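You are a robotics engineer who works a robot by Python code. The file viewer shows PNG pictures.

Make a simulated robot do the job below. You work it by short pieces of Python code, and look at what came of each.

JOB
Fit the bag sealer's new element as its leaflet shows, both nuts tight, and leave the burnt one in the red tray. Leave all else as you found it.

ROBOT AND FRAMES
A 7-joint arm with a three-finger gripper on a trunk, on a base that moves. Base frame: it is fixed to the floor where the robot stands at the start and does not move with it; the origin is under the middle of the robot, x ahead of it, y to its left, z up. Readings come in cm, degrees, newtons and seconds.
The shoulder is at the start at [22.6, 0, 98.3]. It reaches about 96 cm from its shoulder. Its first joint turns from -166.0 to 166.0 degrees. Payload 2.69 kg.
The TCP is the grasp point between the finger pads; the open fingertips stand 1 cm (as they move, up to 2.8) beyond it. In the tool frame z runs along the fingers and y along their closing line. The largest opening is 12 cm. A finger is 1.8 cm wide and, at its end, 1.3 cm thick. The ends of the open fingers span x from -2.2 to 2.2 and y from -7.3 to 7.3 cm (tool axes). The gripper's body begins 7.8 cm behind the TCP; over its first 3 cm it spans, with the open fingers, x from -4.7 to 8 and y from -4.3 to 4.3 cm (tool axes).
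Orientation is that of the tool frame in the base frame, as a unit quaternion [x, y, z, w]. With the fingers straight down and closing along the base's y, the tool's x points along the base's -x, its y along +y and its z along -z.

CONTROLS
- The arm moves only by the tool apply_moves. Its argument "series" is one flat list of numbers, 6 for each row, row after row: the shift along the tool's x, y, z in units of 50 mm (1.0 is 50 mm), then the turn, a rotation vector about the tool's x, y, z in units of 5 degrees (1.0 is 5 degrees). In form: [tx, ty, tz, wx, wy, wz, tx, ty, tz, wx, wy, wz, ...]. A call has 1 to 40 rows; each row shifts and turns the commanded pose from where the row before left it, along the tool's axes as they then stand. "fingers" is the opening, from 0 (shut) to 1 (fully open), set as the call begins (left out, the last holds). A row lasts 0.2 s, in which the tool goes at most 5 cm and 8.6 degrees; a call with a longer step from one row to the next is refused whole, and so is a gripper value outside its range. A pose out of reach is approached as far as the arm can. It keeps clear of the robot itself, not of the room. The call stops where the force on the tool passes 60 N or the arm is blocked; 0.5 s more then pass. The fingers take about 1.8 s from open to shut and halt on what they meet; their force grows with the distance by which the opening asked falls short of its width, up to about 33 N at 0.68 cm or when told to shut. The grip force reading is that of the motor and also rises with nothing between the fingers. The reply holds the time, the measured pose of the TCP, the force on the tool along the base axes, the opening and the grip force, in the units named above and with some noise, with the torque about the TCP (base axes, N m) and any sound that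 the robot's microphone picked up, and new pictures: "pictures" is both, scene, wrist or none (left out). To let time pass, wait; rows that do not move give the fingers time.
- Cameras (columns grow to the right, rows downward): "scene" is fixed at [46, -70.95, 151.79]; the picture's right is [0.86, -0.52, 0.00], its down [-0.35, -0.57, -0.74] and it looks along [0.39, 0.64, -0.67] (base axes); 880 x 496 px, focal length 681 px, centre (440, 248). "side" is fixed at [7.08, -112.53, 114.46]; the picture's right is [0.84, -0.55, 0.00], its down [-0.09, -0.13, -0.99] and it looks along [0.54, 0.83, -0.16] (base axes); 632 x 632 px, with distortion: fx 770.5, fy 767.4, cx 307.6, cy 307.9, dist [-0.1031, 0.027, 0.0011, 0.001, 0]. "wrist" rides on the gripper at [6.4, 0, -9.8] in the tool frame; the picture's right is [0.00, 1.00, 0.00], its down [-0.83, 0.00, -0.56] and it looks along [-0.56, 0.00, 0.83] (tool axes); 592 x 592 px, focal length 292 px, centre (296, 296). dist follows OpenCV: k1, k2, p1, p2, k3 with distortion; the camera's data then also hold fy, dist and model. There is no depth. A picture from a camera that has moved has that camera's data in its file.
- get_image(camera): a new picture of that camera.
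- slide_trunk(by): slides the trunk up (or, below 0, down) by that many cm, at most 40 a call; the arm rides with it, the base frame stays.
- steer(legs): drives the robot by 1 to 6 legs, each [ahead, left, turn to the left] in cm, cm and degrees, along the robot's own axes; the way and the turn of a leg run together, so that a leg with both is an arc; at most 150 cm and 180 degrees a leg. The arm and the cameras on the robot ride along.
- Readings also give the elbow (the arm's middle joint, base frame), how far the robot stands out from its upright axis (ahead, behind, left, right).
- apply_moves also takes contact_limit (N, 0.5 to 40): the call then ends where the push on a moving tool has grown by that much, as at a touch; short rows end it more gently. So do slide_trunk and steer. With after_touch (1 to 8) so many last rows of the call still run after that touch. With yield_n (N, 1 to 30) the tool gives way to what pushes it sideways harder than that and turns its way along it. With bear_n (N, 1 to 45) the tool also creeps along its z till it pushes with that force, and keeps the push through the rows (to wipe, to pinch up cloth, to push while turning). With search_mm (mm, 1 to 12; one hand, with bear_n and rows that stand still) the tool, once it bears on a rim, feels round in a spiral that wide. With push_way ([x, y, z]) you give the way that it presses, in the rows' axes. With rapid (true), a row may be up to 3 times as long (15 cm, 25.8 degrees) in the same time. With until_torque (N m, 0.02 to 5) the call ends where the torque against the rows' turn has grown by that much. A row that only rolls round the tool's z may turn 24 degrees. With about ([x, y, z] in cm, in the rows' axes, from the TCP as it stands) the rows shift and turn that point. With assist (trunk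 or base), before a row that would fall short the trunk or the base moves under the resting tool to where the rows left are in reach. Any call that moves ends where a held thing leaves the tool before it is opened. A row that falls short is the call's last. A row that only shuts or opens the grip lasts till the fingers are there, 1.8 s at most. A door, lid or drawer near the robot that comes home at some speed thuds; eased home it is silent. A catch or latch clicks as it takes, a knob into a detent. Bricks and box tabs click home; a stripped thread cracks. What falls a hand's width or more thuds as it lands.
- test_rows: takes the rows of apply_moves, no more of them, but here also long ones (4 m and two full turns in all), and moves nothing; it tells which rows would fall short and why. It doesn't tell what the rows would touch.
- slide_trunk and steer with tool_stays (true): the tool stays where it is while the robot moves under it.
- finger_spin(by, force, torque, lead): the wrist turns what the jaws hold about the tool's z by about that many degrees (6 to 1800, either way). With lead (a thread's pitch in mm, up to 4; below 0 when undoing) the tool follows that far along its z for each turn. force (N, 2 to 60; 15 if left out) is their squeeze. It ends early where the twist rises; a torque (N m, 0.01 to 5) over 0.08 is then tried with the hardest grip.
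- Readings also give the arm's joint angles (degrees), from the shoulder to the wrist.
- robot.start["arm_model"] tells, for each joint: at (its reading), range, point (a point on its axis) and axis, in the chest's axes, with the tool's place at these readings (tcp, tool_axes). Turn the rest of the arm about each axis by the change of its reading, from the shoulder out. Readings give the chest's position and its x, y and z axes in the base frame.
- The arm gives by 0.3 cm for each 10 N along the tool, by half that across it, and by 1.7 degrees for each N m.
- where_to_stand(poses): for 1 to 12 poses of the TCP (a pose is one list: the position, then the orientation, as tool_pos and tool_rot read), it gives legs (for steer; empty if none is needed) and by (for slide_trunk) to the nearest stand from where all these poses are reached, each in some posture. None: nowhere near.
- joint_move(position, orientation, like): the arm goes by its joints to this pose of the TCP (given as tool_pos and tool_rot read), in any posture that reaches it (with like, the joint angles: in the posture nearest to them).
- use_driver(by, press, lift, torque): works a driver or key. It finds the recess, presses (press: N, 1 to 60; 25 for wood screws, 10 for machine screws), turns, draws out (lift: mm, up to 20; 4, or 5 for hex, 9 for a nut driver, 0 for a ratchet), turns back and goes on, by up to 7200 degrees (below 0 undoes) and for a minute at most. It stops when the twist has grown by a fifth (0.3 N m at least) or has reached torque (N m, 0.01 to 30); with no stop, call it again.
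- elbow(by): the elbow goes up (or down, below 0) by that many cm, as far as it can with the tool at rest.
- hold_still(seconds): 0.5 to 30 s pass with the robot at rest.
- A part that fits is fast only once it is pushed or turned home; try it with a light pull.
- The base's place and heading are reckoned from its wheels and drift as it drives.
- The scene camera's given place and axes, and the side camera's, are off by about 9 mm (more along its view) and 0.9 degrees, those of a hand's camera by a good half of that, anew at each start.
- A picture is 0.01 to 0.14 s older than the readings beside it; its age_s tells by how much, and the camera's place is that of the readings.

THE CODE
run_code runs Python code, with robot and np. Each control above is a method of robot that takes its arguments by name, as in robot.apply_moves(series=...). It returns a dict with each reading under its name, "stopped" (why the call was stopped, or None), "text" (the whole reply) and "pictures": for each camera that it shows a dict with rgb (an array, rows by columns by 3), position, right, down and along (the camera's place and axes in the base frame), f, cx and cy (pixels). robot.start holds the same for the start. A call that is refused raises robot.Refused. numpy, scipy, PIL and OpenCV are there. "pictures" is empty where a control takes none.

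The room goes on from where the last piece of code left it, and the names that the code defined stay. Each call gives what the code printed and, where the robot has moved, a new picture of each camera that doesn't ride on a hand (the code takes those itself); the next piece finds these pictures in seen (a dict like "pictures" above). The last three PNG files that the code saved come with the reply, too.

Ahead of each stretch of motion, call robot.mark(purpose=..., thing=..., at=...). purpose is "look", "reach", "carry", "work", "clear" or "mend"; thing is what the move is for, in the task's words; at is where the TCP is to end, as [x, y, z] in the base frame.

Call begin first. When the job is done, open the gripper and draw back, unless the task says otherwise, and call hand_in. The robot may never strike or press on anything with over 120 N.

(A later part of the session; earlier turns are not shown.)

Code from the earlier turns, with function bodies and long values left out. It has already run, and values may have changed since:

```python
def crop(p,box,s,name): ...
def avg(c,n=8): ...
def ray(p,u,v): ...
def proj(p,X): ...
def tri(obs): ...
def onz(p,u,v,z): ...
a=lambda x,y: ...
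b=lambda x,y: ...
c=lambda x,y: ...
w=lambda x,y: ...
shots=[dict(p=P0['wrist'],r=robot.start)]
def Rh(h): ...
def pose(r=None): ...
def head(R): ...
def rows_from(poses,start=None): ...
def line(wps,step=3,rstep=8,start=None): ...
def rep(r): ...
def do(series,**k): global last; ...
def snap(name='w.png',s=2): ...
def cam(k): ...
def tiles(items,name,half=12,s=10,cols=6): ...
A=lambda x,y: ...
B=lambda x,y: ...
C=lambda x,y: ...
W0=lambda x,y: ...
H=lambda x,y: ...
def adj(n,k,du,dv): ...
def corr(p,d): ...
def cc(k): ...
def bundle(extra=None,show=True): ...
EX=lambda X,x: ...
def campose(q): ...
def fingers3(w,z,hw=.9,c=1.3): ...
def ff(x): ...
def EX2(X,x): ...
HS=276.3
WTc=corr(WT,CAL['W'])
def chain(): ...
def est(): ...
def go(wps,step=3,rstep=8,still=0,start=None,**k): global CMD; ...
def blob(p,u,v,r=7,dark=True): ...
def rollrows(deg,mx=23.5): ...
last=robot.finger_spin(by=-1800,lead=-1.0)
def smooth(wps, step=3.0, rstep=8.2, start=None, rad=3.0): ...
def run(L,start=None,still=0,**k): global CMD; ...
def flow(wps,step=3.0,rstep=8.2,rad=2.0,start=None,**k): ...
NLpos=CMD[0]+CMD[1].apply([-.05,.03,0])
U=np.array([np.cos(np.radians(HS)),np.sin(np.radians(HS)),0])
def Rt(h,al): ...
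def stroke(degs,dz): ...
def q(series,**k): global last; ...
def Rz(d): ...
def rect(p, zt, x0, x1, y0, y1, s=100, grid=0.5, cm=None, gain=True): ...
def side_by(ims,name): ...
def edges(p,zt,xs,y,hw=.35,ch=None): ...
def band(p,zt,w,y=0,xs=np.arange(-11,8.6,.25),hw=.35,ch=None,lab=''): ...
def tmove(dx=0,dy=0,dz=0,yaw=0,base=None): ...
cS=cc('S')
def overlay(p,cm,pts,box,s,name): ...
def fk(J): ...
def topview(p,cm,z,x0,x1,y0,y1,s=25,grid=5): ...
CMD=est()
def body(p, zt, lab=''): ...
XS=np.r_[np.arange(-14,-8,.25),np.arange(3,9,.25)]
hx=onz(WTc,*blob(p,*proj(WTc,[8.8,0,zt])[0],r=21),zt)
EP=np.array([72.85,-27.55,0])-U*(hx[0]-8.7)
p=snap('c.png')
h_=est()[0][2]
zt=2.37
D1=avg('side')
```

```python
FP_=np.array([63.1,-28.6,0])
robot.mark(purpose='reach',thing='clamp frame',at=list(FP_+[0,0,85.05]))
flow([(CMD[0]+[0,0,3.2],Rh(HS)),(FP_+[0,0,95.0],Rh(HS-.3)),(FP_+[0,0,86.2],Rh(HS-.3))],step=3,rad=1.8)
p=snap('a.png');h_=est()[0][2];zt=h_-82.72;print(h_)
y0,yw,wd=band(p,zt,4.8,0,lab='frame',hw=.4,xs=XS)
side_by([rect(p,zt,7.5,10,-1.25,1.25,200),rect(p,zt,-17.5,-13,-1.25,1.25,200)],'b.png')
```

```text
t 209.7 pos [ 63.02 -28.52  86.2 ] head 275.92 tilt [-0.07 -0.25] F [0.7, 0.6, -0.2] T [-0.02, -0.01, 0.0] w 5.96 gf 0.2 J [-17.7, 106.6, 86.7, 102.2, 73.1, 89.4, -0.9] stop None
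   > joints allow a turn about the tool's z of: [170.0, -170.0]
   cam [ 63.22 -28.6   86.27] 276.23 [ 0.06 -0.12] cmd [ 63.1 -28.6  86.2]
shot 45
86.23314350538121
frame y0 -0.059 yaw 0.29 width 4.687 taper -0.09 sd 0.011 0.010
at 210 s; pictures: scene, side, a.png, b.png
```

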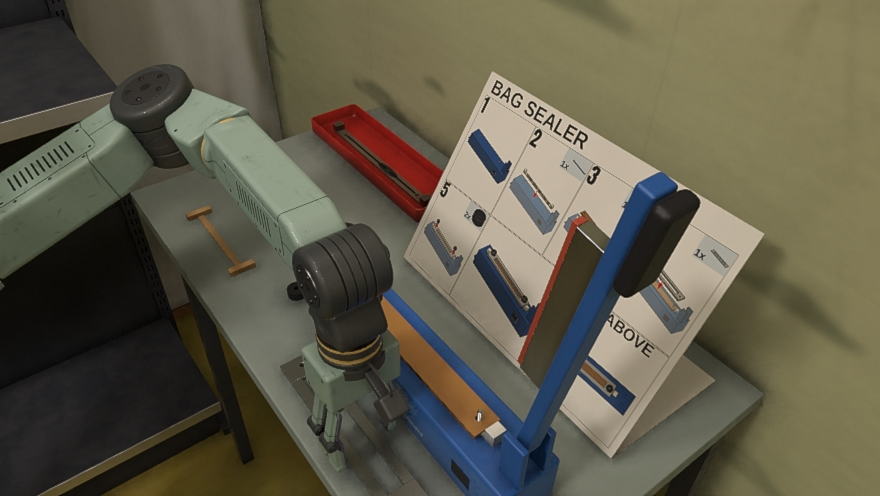

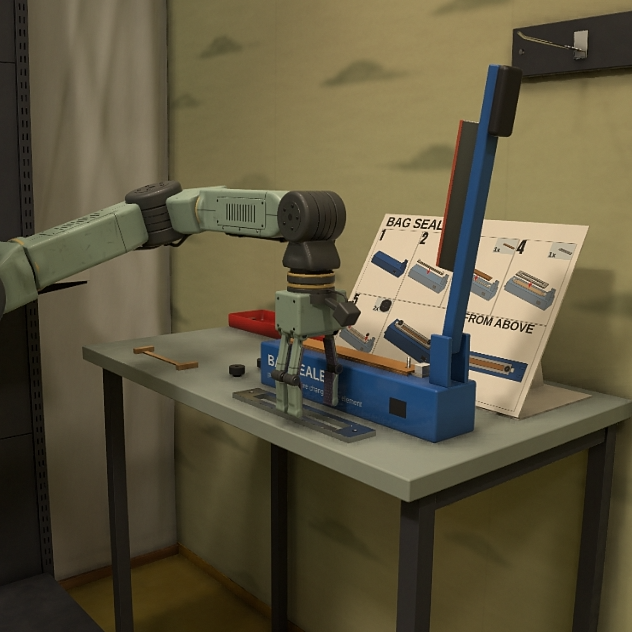

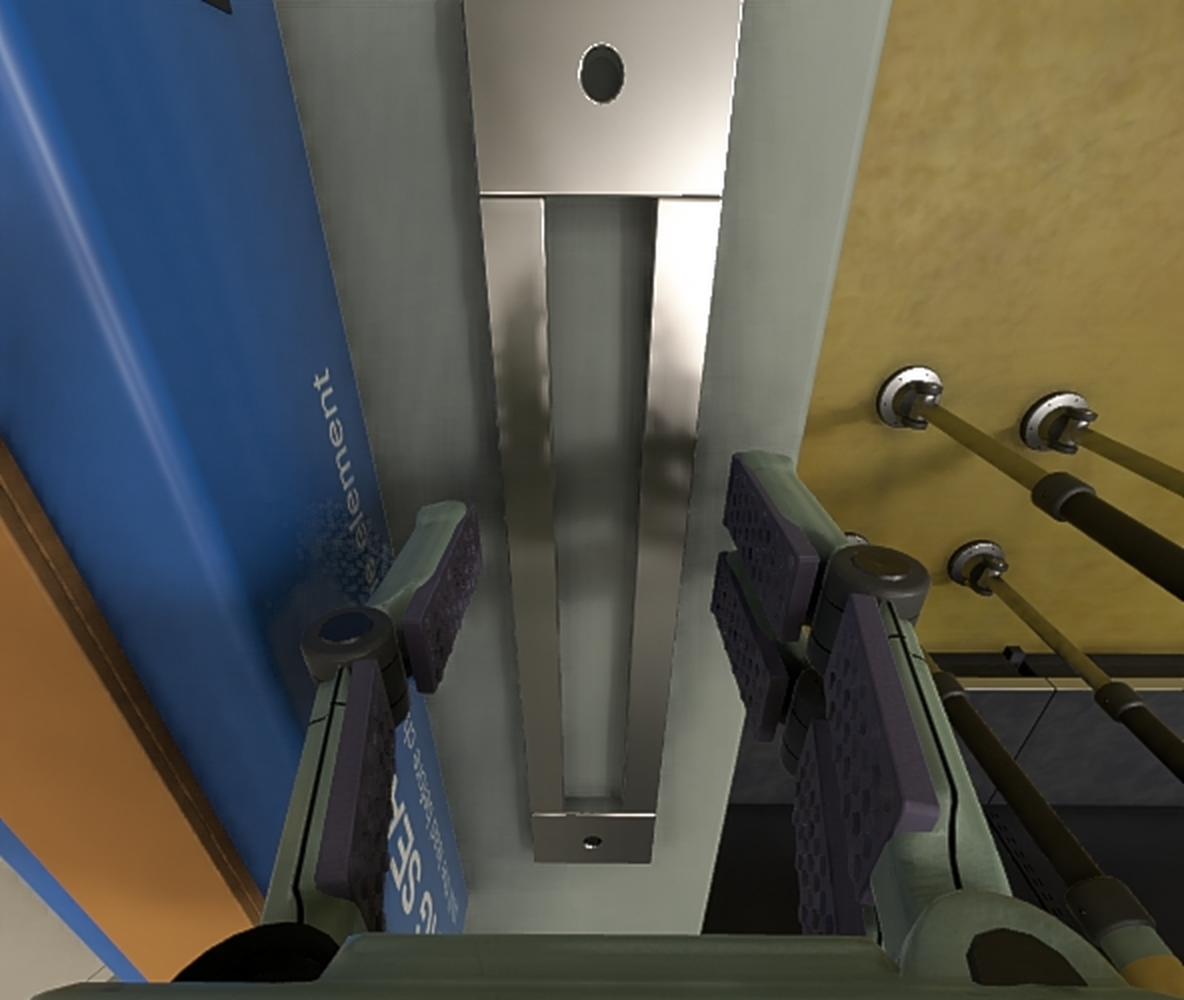

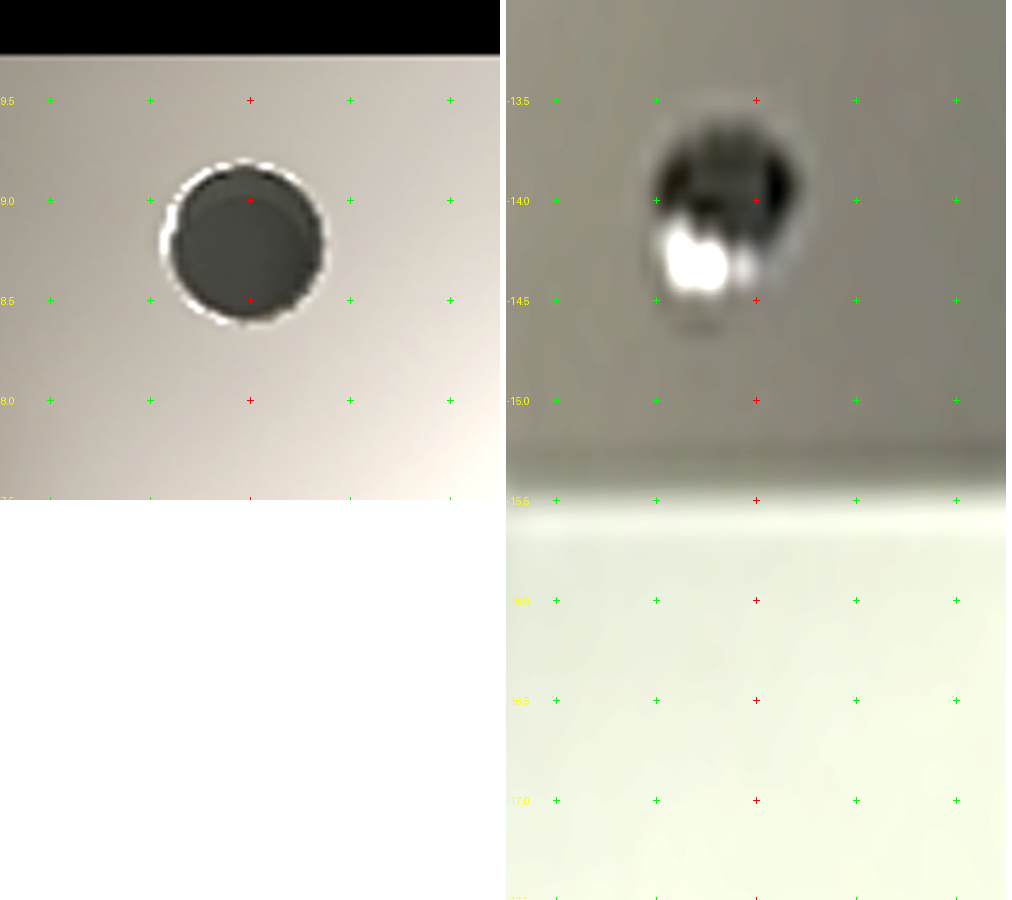

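```python
go([tmove(0,-.04,1.2,.2)],step=.4)
do([0.]*6,fingers=0.0)
p=snap('c.png');zt=2.35;y0,yw,wd=band(p,zt,4.8,0,lab='frame',xs=XS)
hx=onz(WTc,*blob(p,*proj(WTc,[8.8,0,zt])[0],r=23),zt);print(hx)
assert abs(last['grip_width']-4.8)<.1 and last['finger_force']>25
EP=np.array([72.87,-27.55,0])-U*(hx[0]-8.7)
robot.mark(purpose='carry',thing='clamp frame',at=list(EP+[0,0,92.5]))
flow([(np.r_[CMD[0][:2],96],CMD[1]),(EP+[0,0,96.3],Rh(HS-.15)),(EP+[0,0,94.55],Rh(HS-.15))],step=2.6,rad=1.6,still=1)
p=snap('a.png');h_=est()[0][2];print(h_)
band(p,zt,4.8,0,lab='frame',xs=XS);body(p,h_-88.7)
side_by([rect(p,zt,7.5,10,-1.25,1.25,200),rect(p,h_-90.95,7.5,10,-1.25,1.25,200),rect(p,zt,-15.5,-11,-1.25,1.25,200)],'b.png')
D1=avg('side');crop(D1,(275,305,440,385),9,'c.png')
```

```text
t 211.0 pos [ 63.09 -28.53  84.9 ] head 275.92 tilt [-0.07 -0.25] F [0.2, -0.3, 0.4] T [-0.05, 0.01, -0.01] w 5.96 gf 0.1 J [-17.6, 105.7, 87.9, 102.5, 74.2, 88.4, -1.0] stop None
   > joints allow a turn about the tool's z of: [170.0, -180.0]
   cam [ 63.27 -28.68  84.9 ] 276.27 [ 0.02 -0.16] cmd [ 63.14 -28.6   85.  ]
t 212.1 pos [ 63.09 -28.55  84.88] head 275.59 tilt [-0.07 -0.25] F [-0.3, -0.6, -0.7] T [0.02, 0.03, 0.0] w 4.8 gf 32.1 J [-17.6, 105.7, 87.9, 102.6, 74.3, 88.4, -0.6] stop None
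   > mean force: [-0.32, -0.19, -0.16]
   > joints allow a turn about the tool's z of: [170.0, -180.0]
shot 46
frame y0 0.017 yaw -0.05 width 4.744 taper -0.13 sd 0.010 0.008
[8.76 0.01 2.35]
t 214.9 pos [ 72.82 -27.27  94.65] head 276.00 tilt [0.15 0.17] F [0.2, 0.0, -1.7] T [-0.04, 0.03, 0.02] w 4.8 gf 32.7 J [-12.7, 110.3, 84.7, 77.9, 71.2, 99.0, 16.4] stop None
   > joints allow a turn about the tool's z of: [150.0, -190.0]
   cam [ 73.01 -27.5   94.5 ] 276.30 [0.14 0.13] cmd [ 72.86 -27.49  94.55]
shot 47
94.57637075414124
frame y0 -0.003 yaw -0.08 width 4.787 taper -0.07 sd 0.010 0.011
 yR 0.109 yL 0.093 yaw 0.04 width 7.84 taper 0.22 sd 0.006 0.005 n 26 27
at 215 s; pictures: scene, side, a.png, b.png, c.png
```

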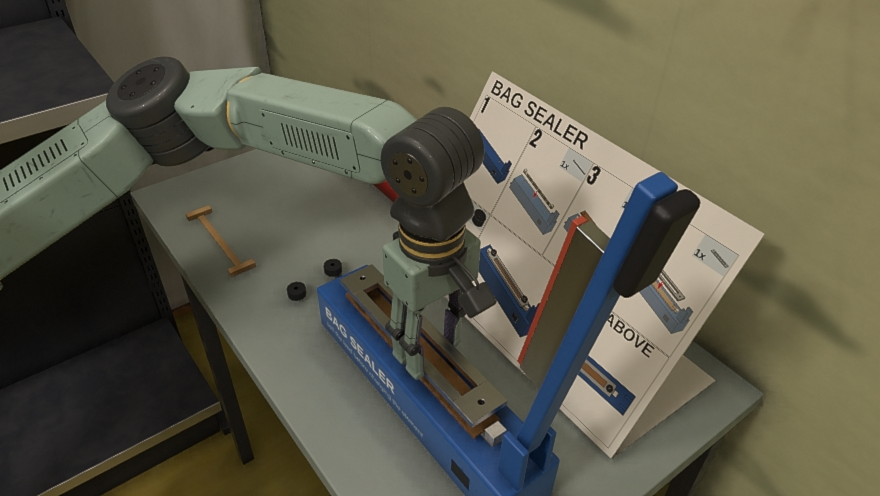

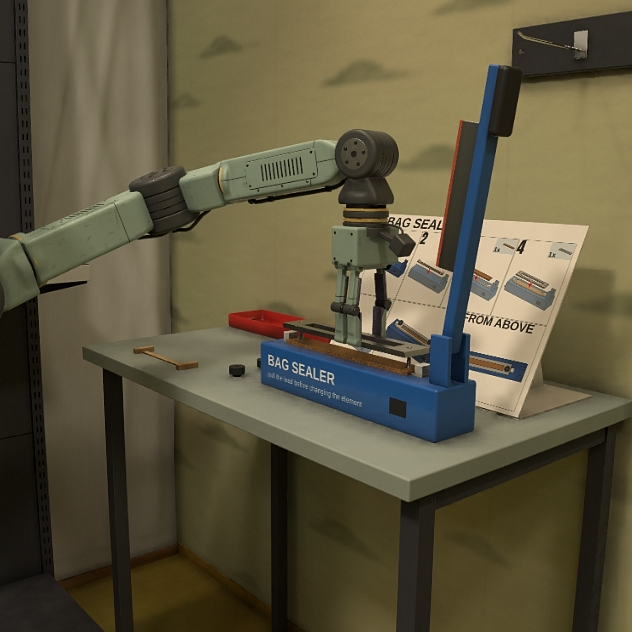

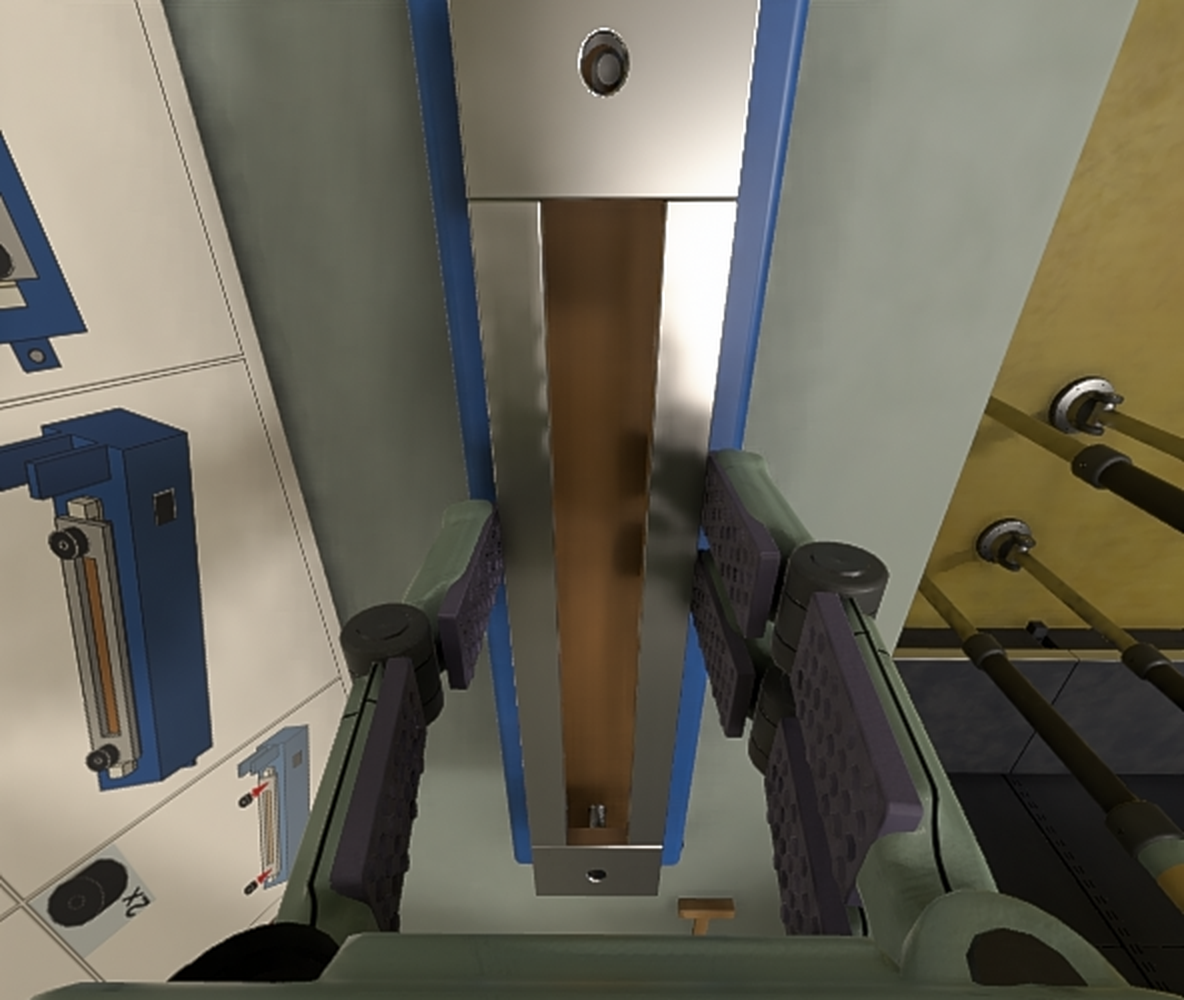

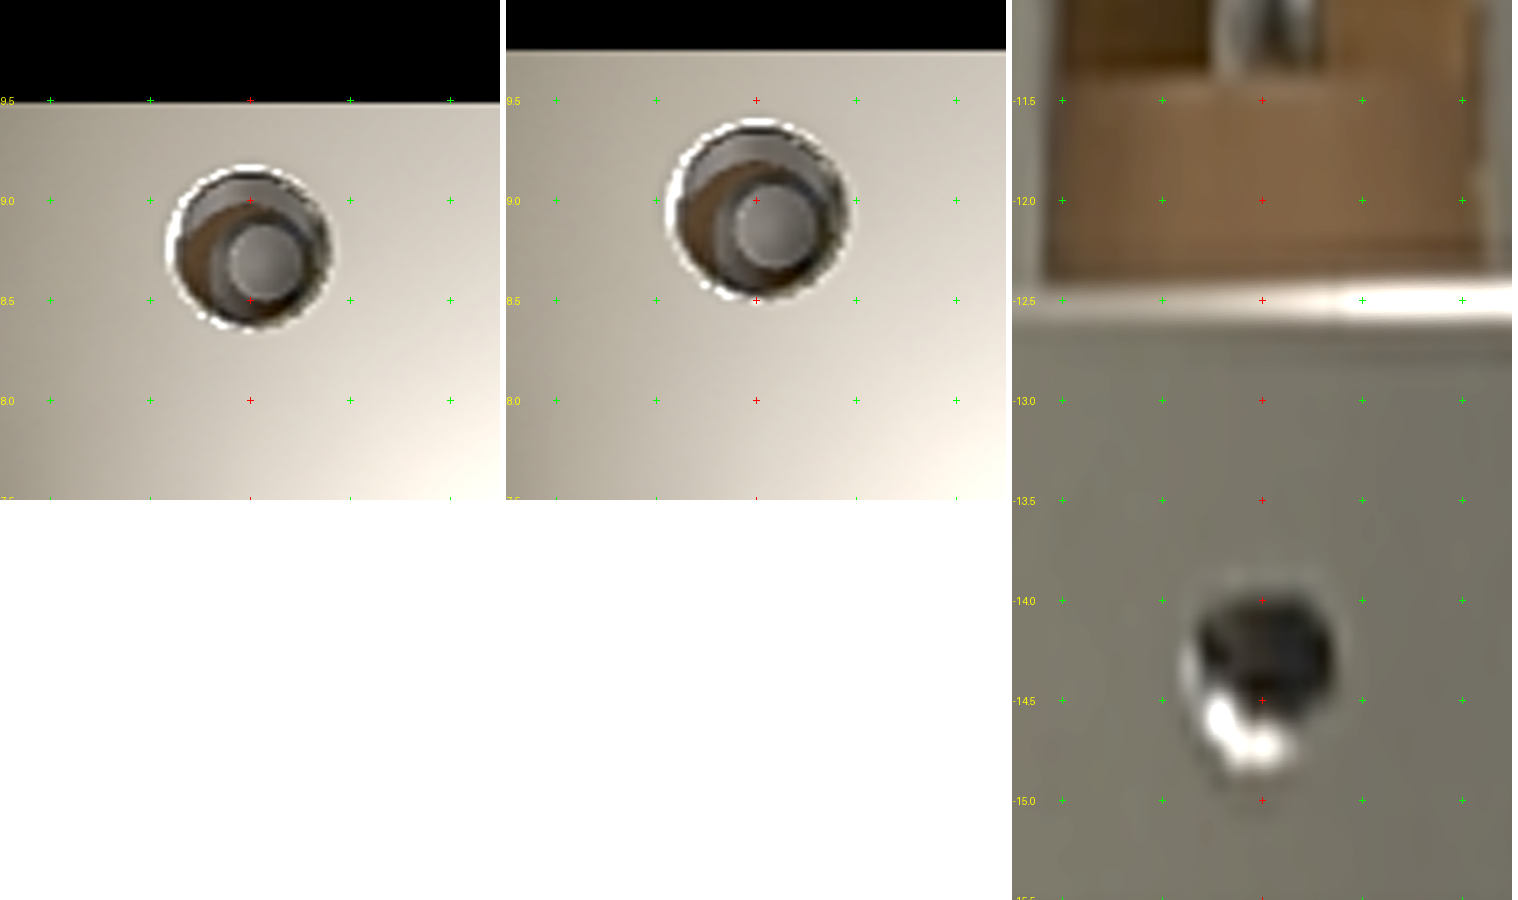

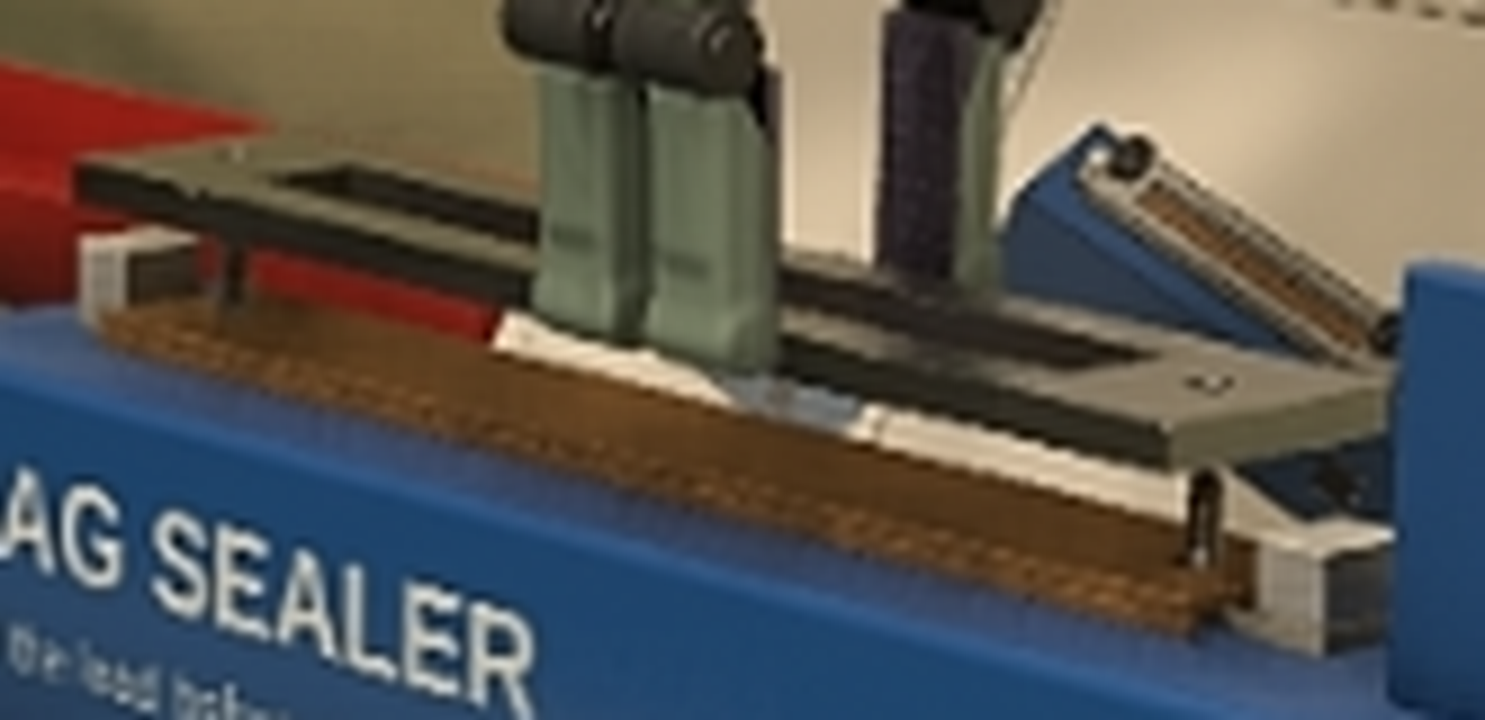

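```python
go([tmove(.08,.1,.25,.05)],still=1)
p=snap('a.png');h_=est()[0][2];b0,yw=body(p,h_-88.7)
side_by([rect(p,zt,7.5,10,-1.25,1.25,200),rect(p,h_-90.95,7.5,10,-1.25,1.25,200)],'a.png')
assert abs(b0)<.1 and abs(yw)<.25
go([(*tmove(0,b0*.5+.02,.1),.2),(*tmove(0,b0*.5+.02,2.2),.15)],contact_limit=5)
p=snap('c.png');h_=est()[0][2];print(h_)
band(p,zt,4.8,0,lab='frame',xs=XS);body(p,h_-88.7)
side_by([rect(p,zt,7.5,10,-1.25,1.25,200),rect(p,zt,-17.5,-13,-1.25,1.25,200)],'b.png')
D1=avg('side');crop(D1,(275,305,440,385),9,'c.png')
```

```text
t 215.5 pos [ 72.69 -27.62  94.35] head 276.00 tilt [0.15 0.17] F [0.2, -0.3, -0.8] T [-0.06, -0.01, -0.01] w 4.8 gf 32.0 J [-12.8, 110.2, 84.8, 78.3, 71.3, 98.8, 16.1] stop None
   > joints allow a turn about the tool's z of: [150.0, -190.0]
   cam [ 72.75 -27.42  94.45] 276.30 [0.15 0.17] cmd [ 72.77 -27.58  94.3 ]
shot 48
 yR -0.023 yL -0.029 yaw 0.02 width 7.87 taper 0.23 sd 0.007 0.005 n 26 28
t 219.1 pos [ 72.75 -27.58  92.71] head 276.00 tilt [ 0.09 -0.24] F [-0.6, 0.9, -0.3] T [-0.2, -0.01, 0.0] w 4.8 gf 32.5 J [-13.1, 108.9, 85.6, 79.6, 72.1, 97.2, 15.6] stop stopped in row 15: the force on the tool changed by as much as was asked; the commanded pose now lies on the row's line, as far along as the tool got
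   > joints allow a turn about the tool's z of: [150.0, -190.0]
   > stopped in row 15: the force on the tool changed by as much as was asked; the commanded pose now lies on the row's line, as far along as the tool got
   cam [ 72.9  -27.55  92.54] 276.35 [ 0.12 -0.12] cmd [ 72.83 -27.56  92.62]
shot 49
92.62264811621837
frame y0 -0.005 yaw -0.05 width 4.789 taper -0.08 sd 0.009 0.008
 yR -0.005 yL -0.022 yaw 0.04 width 7.82 taper 0.11 sd 0.007 0.003 n 44 48
at 219 s; pictures: scene, side, a.png, b.png, c.png
```

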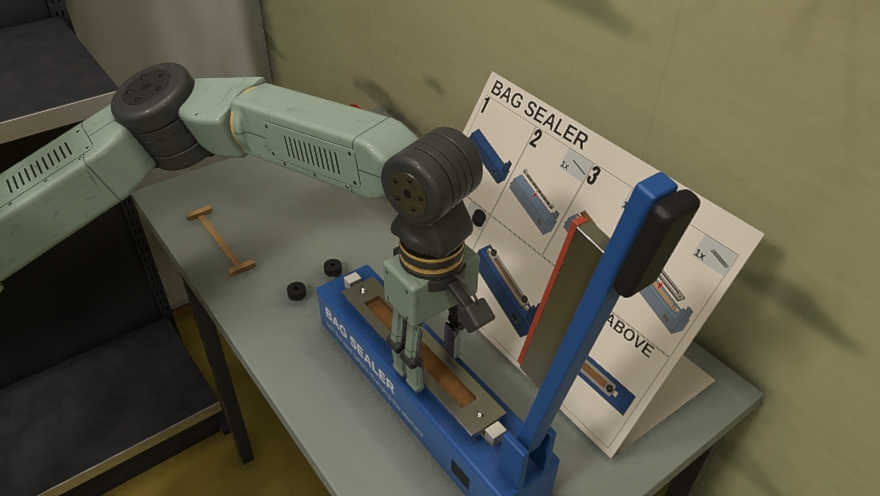

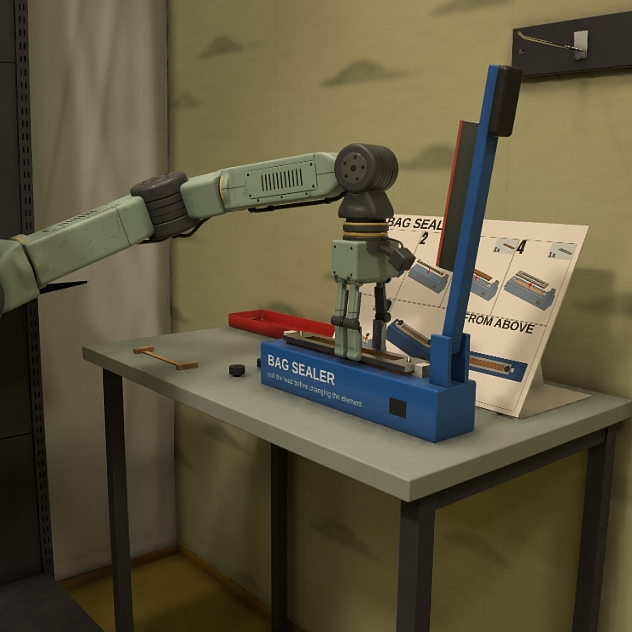

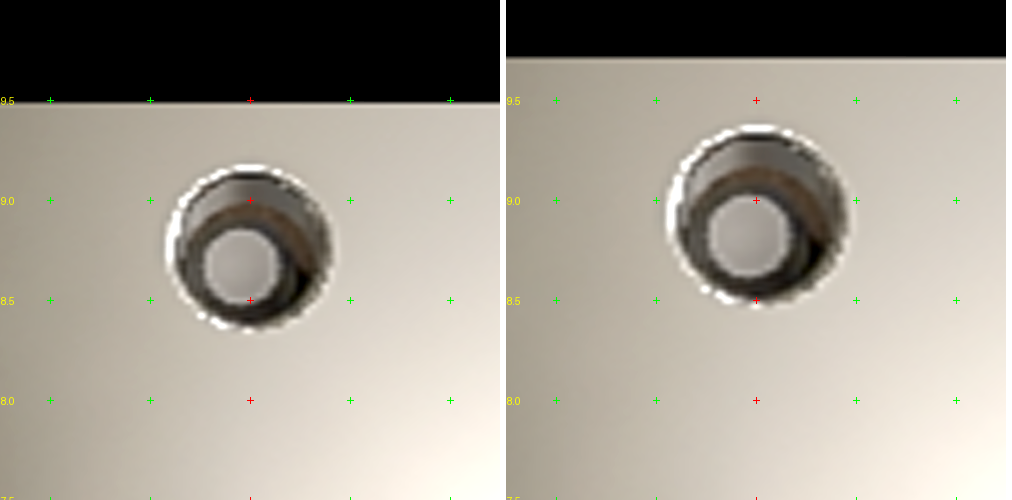

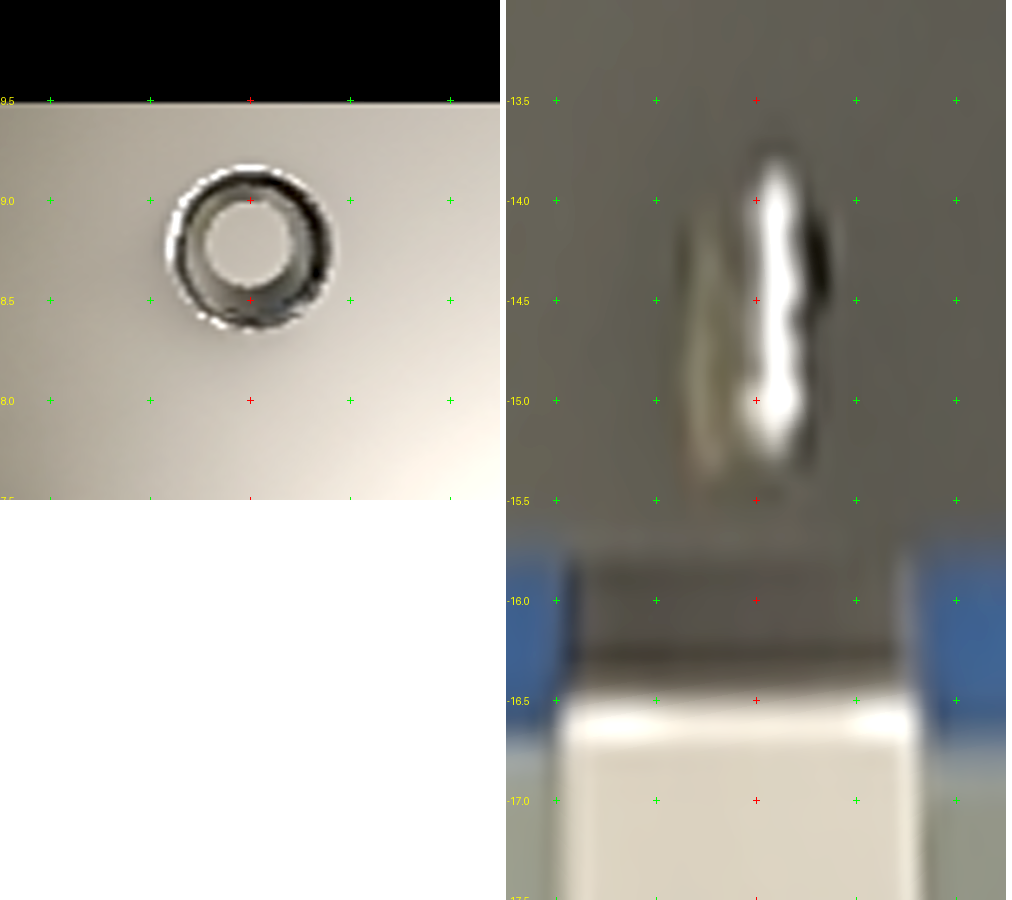

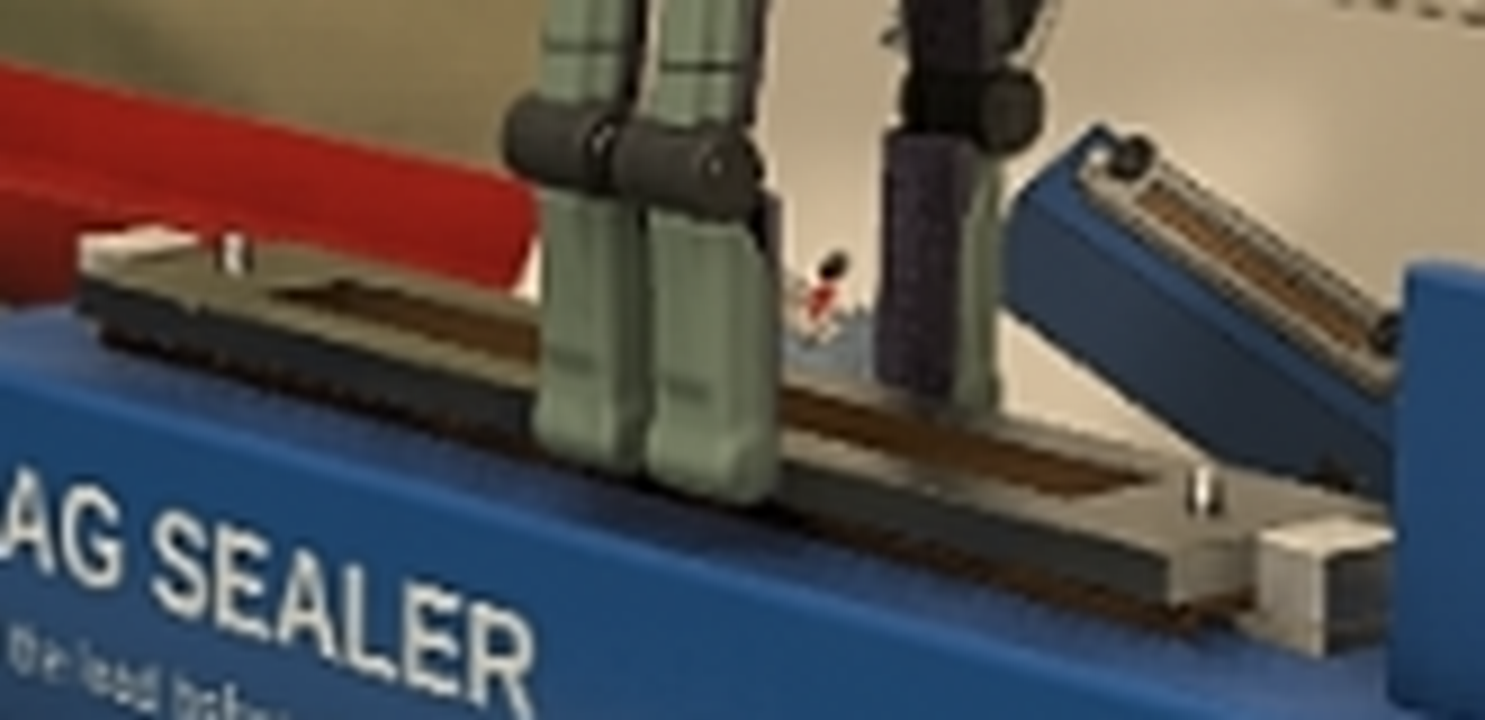

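```python
robot.mark(purpose='clear',thing='clamp frame',at=list(CMD[0]+[0,0,3]))
do([0.]*6,fingers=0.48)
p=snap('c.png');FRplaced=len(shots)-1
S1=avg('scene');uvs_=blob(S1,*proj(cS,np.r_[NLpos[:2],83.55])[0],r=4);print(onz(cS,*uvs_,83.55),NLpos)
NP=np.array([65.9,-1.93,0])
robot.mark(purpose='reach',thing='left nut',at=list(NP+[0,0,85.3]))
flow([(CMD[0]+[0,0,3.6],Rh(HS)),([66.5,-3,95.5],Rh(350)),(NP+[0,0,90.5],Rh(5)),(NP+[0,0,87.2],Rh(10))],step=3.5,rad=1.8)
def nutpos(p,zt,r=12,guess=(0,0)):
    b_=blob(p,*proj(WTc,[*guess,zt])[0],r=r);return onz(WTc,*b_,zt),b_
p=snap('a.png');h_=est()[0][2];print(nutpos(p,h_-83.6,10))
side_by([rect(p,h_-83.6,-2,2,-2,2,150)],'b.png')
```

```text
t 219.6 pos [ 72.74 -27.58  92.71] head 276.00 tilt [ 0.09 -0.24] F [-0.3, -0.7, 0.2] T [-0.01, 0.0, 0.01] w 5.78 gf 0.0 J [-13.2, 108.8, 85.6, 79.7, 72.1, 97.2, 15.6] stop None
   > mean force: [0.02, 0.0, -0.1]
   > joints allow a turn about the tool's z of: [150.0, -190.0]
shot 50
[66.   -2.04 83.55] [65.88 -1.93 85.03]
t 223.0 pos [65.82 -1.8  87.27] head 9.87 tilt [-0.13  0.22] F [-0.3, -0.2, -0.4] T [0.02, 0.0, -0.01] w 5.78 gf 0.1 J [-57.3, 107.8, 82.3, 114.2, 70.7, 89.8, -67.7] stop None
   > joints allow a turn about the tool's z of: [240.0, -110.0]
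   cam [66.02 -1.75 87.19] 10.11 [-0.18  0.33] cmd [65.9  -1.93 87.2 ]
shot 51
(array([0.16, 0.22, 3.63]), (np.float64(303.8467454065821), np.float64(257.32396740333536)))
at 223 s; pictures: scene, side, c.png, a.png, b.png
```

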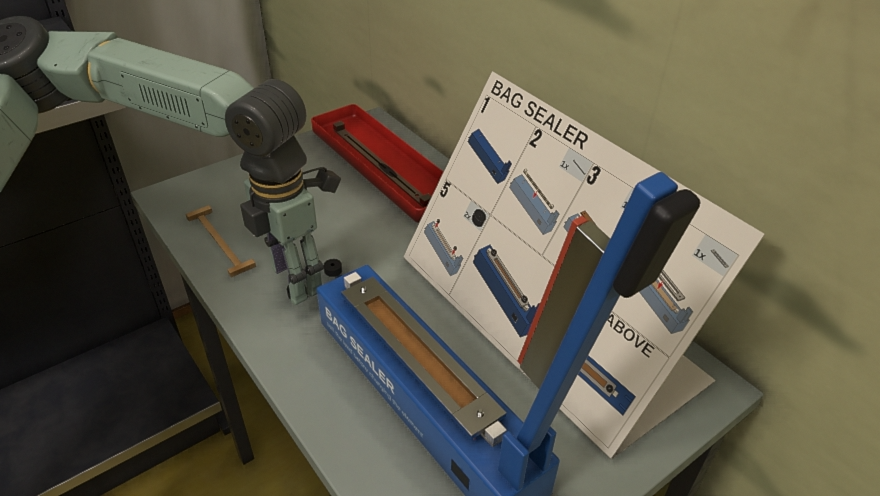

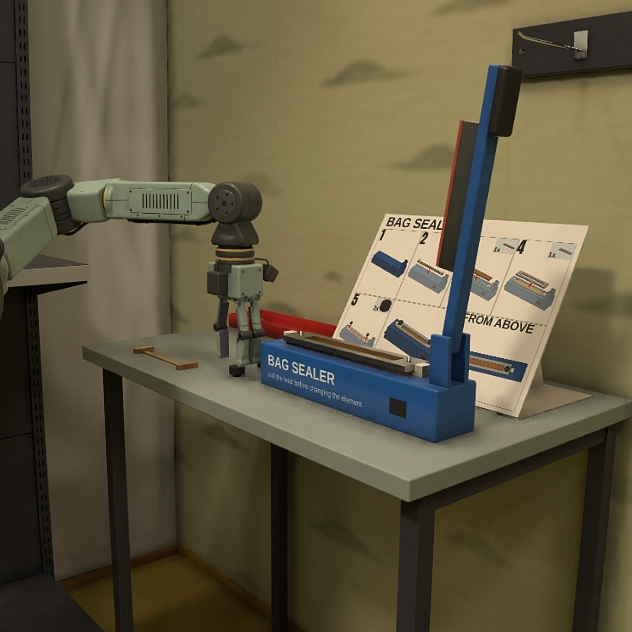

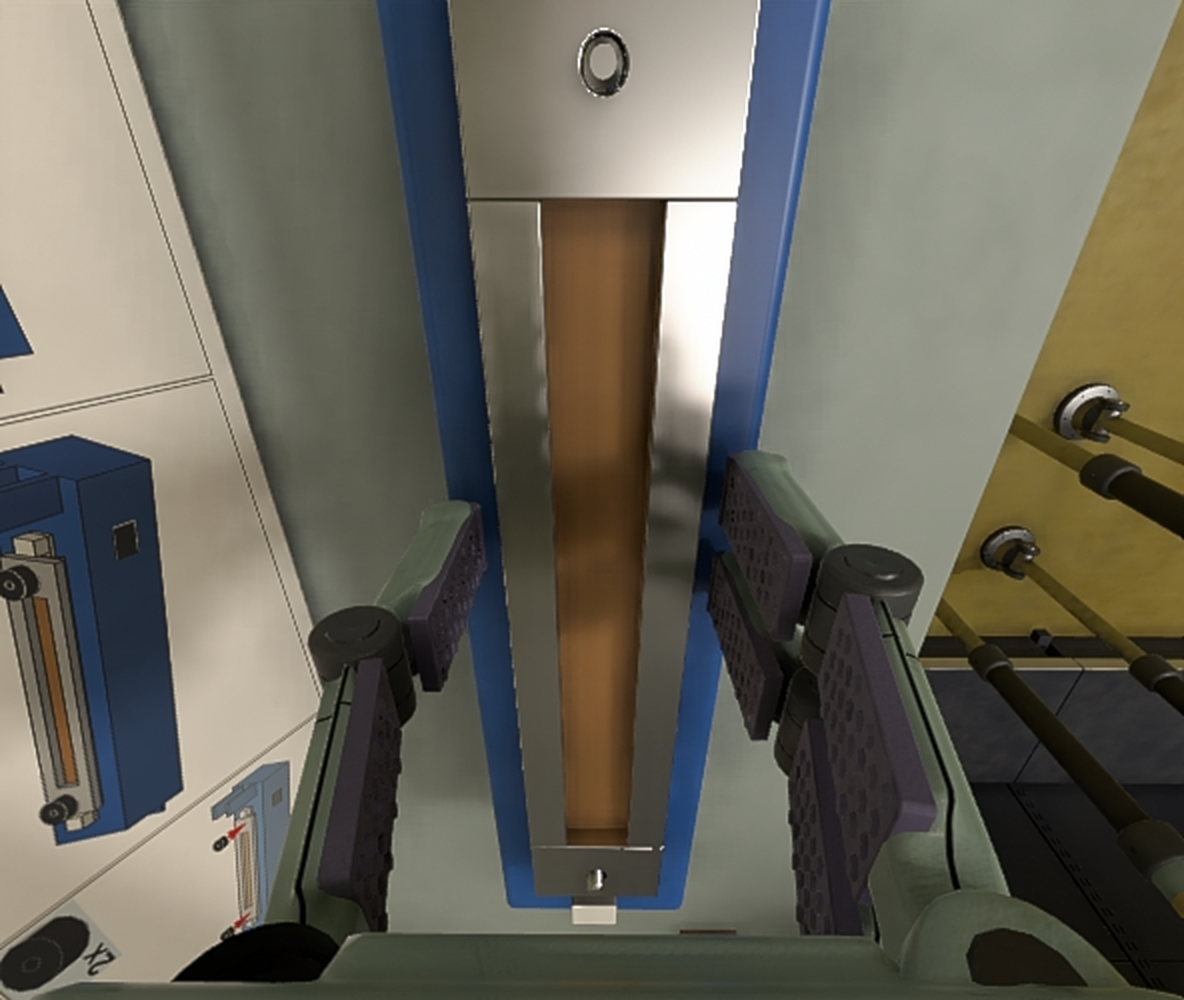

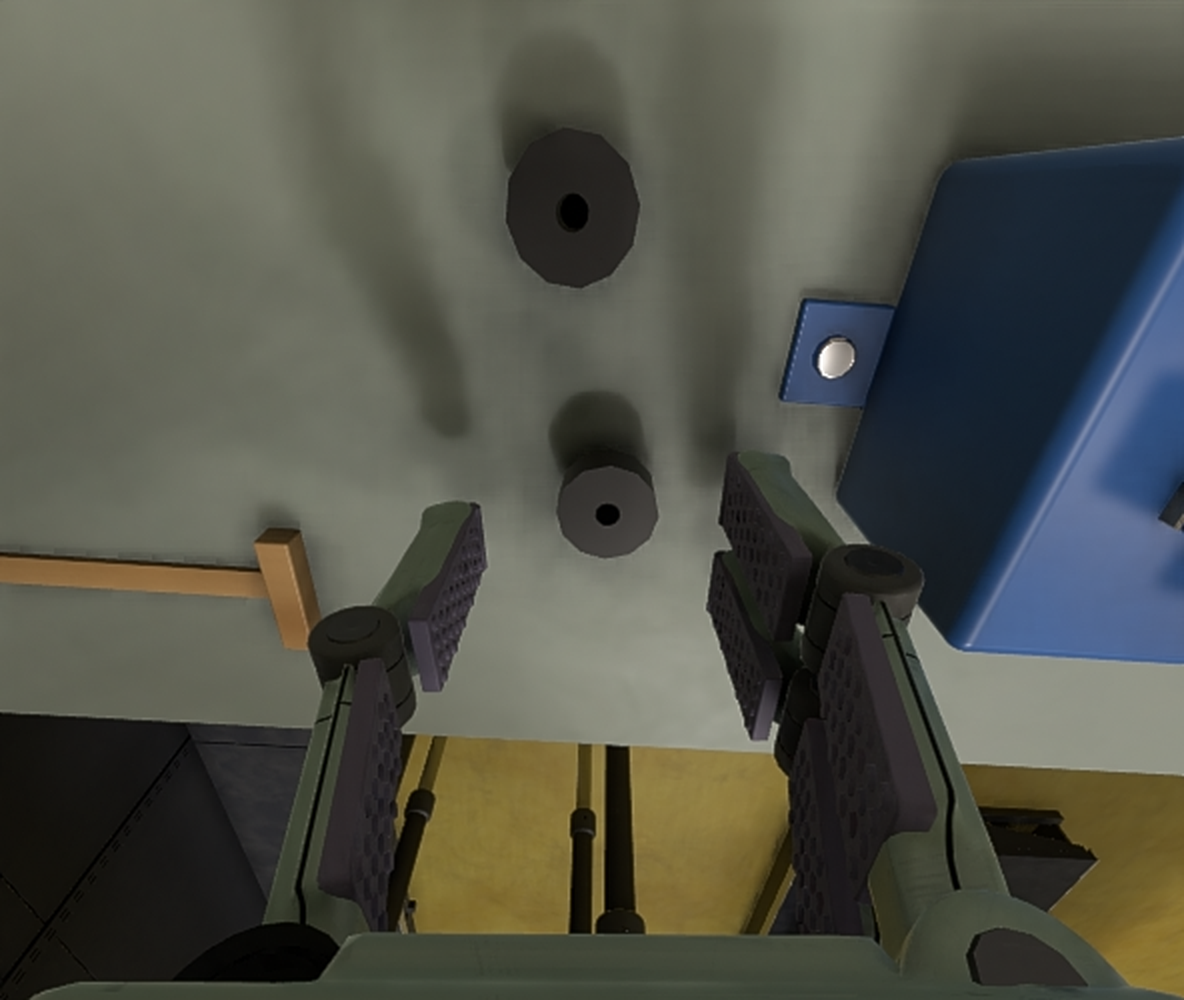

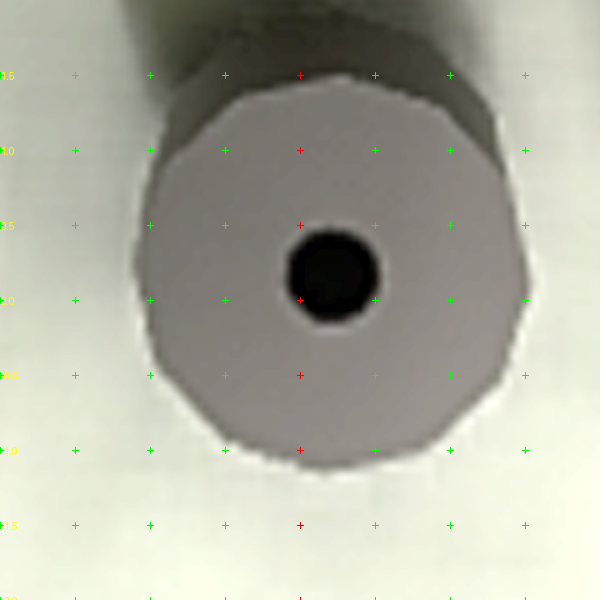

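```python
go([(*tmove(.17,.16,.9),.9),(*tmove(.17,.16,1.95),.55)],fingers=0.3)
p=snap('a.png');print(nutpos(p,1.66))
do([0.]*6,fingers=0.0)
p=snap('a.png');nx,_=nutpos(p,1.66);print(nx,_)
SLc=np.array([71.3,-13.37,0])
robot.mark(purpose='carry',thing='left nut',at=list(SLc+[0,0,94.0]))
flow([(CMD[0]+[0,0,10.5],Rh(35)),(SLc+[0,0.5,97.2],Rh(66)),(SLc+[0,0,96.6],Rh(70))],step=3,rad=1.8,still=1)
p=snap('a.png');h_=est()[0][2];print(h_,nutpos(p,1.66))
side_by([rect(p,h_-90.9,-1.5,3.5,-3,3,130),rect(p,1.66,-2,2,-2,2,130)],'b.png')
```

```text
t 224.2 pos [66.12 -2.14 85.34] head 9.76 tilt [-0.25  0.21] F [-0.2, -0.6, -0.4] T [0.04, 0.0, -0.04] w 3.59 gf 0.1 J [-56.6, 106.6, 84.6, 114.8, 72.7, 88.1, -68.3] stop None
   > joints allow a turn about the tool's z of: [240.0, -110.0]
   cam [66.12 -1.98 85.36] 9.89 [-0.16  0.33] cmd [66.1  -2.06 85.25]
shot 52
(array([ 0.01, -0.06,  1.66]), (np.float64(298.4734872396068), np.float64(279.0858959329065)))
t 225.2 pos [66.12 -2.14 85.34] head 9.76 tilt [-0.25  0.21] F [-0.7, -0.2, 0.5] T [-0.03, 0.04, 0.03] w 2.58 gf 33.2 J [-56.7, 106.6, 84.6, 114.8, 72.7, 88.1, -68.3] stop None
   > mean force: [-0.08, -0.27, 0.07]
   > joints allow a turn about the tool's z of: [240.0, -110.0]
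shot 53
[0.01 0.06 1.66] (np.float64(301.0372943655027), np.float64(279.24091173965667))
t 227.7 pos [ 71.27 -13.27  96.77] head 69.80 tilt [-0.26  0.38] F [0.3, 0.2, -0.6] T [0.01, 0.0, 0.01] w 2.58 gf 32.7 J [-35.2, 114.0, 80.3, 92.2, 65.3, 98.3, -130.5] stop None
   > joints allow a turn about the tool's z of: [300.0, -40.0]
   cam [ 71.31 -13.29  96.58] 70.06 [-0.35  0.34] cmd [ 71.3  -13.37  96.6 ]
shot 54
96.67408622049871 (array([0.01, 0.06, 1.66]), (np.float64(301.0555924695459), np.float64(279.14125138427465)))
at 228 s; pictures: scene, side, a.png, b.png
```

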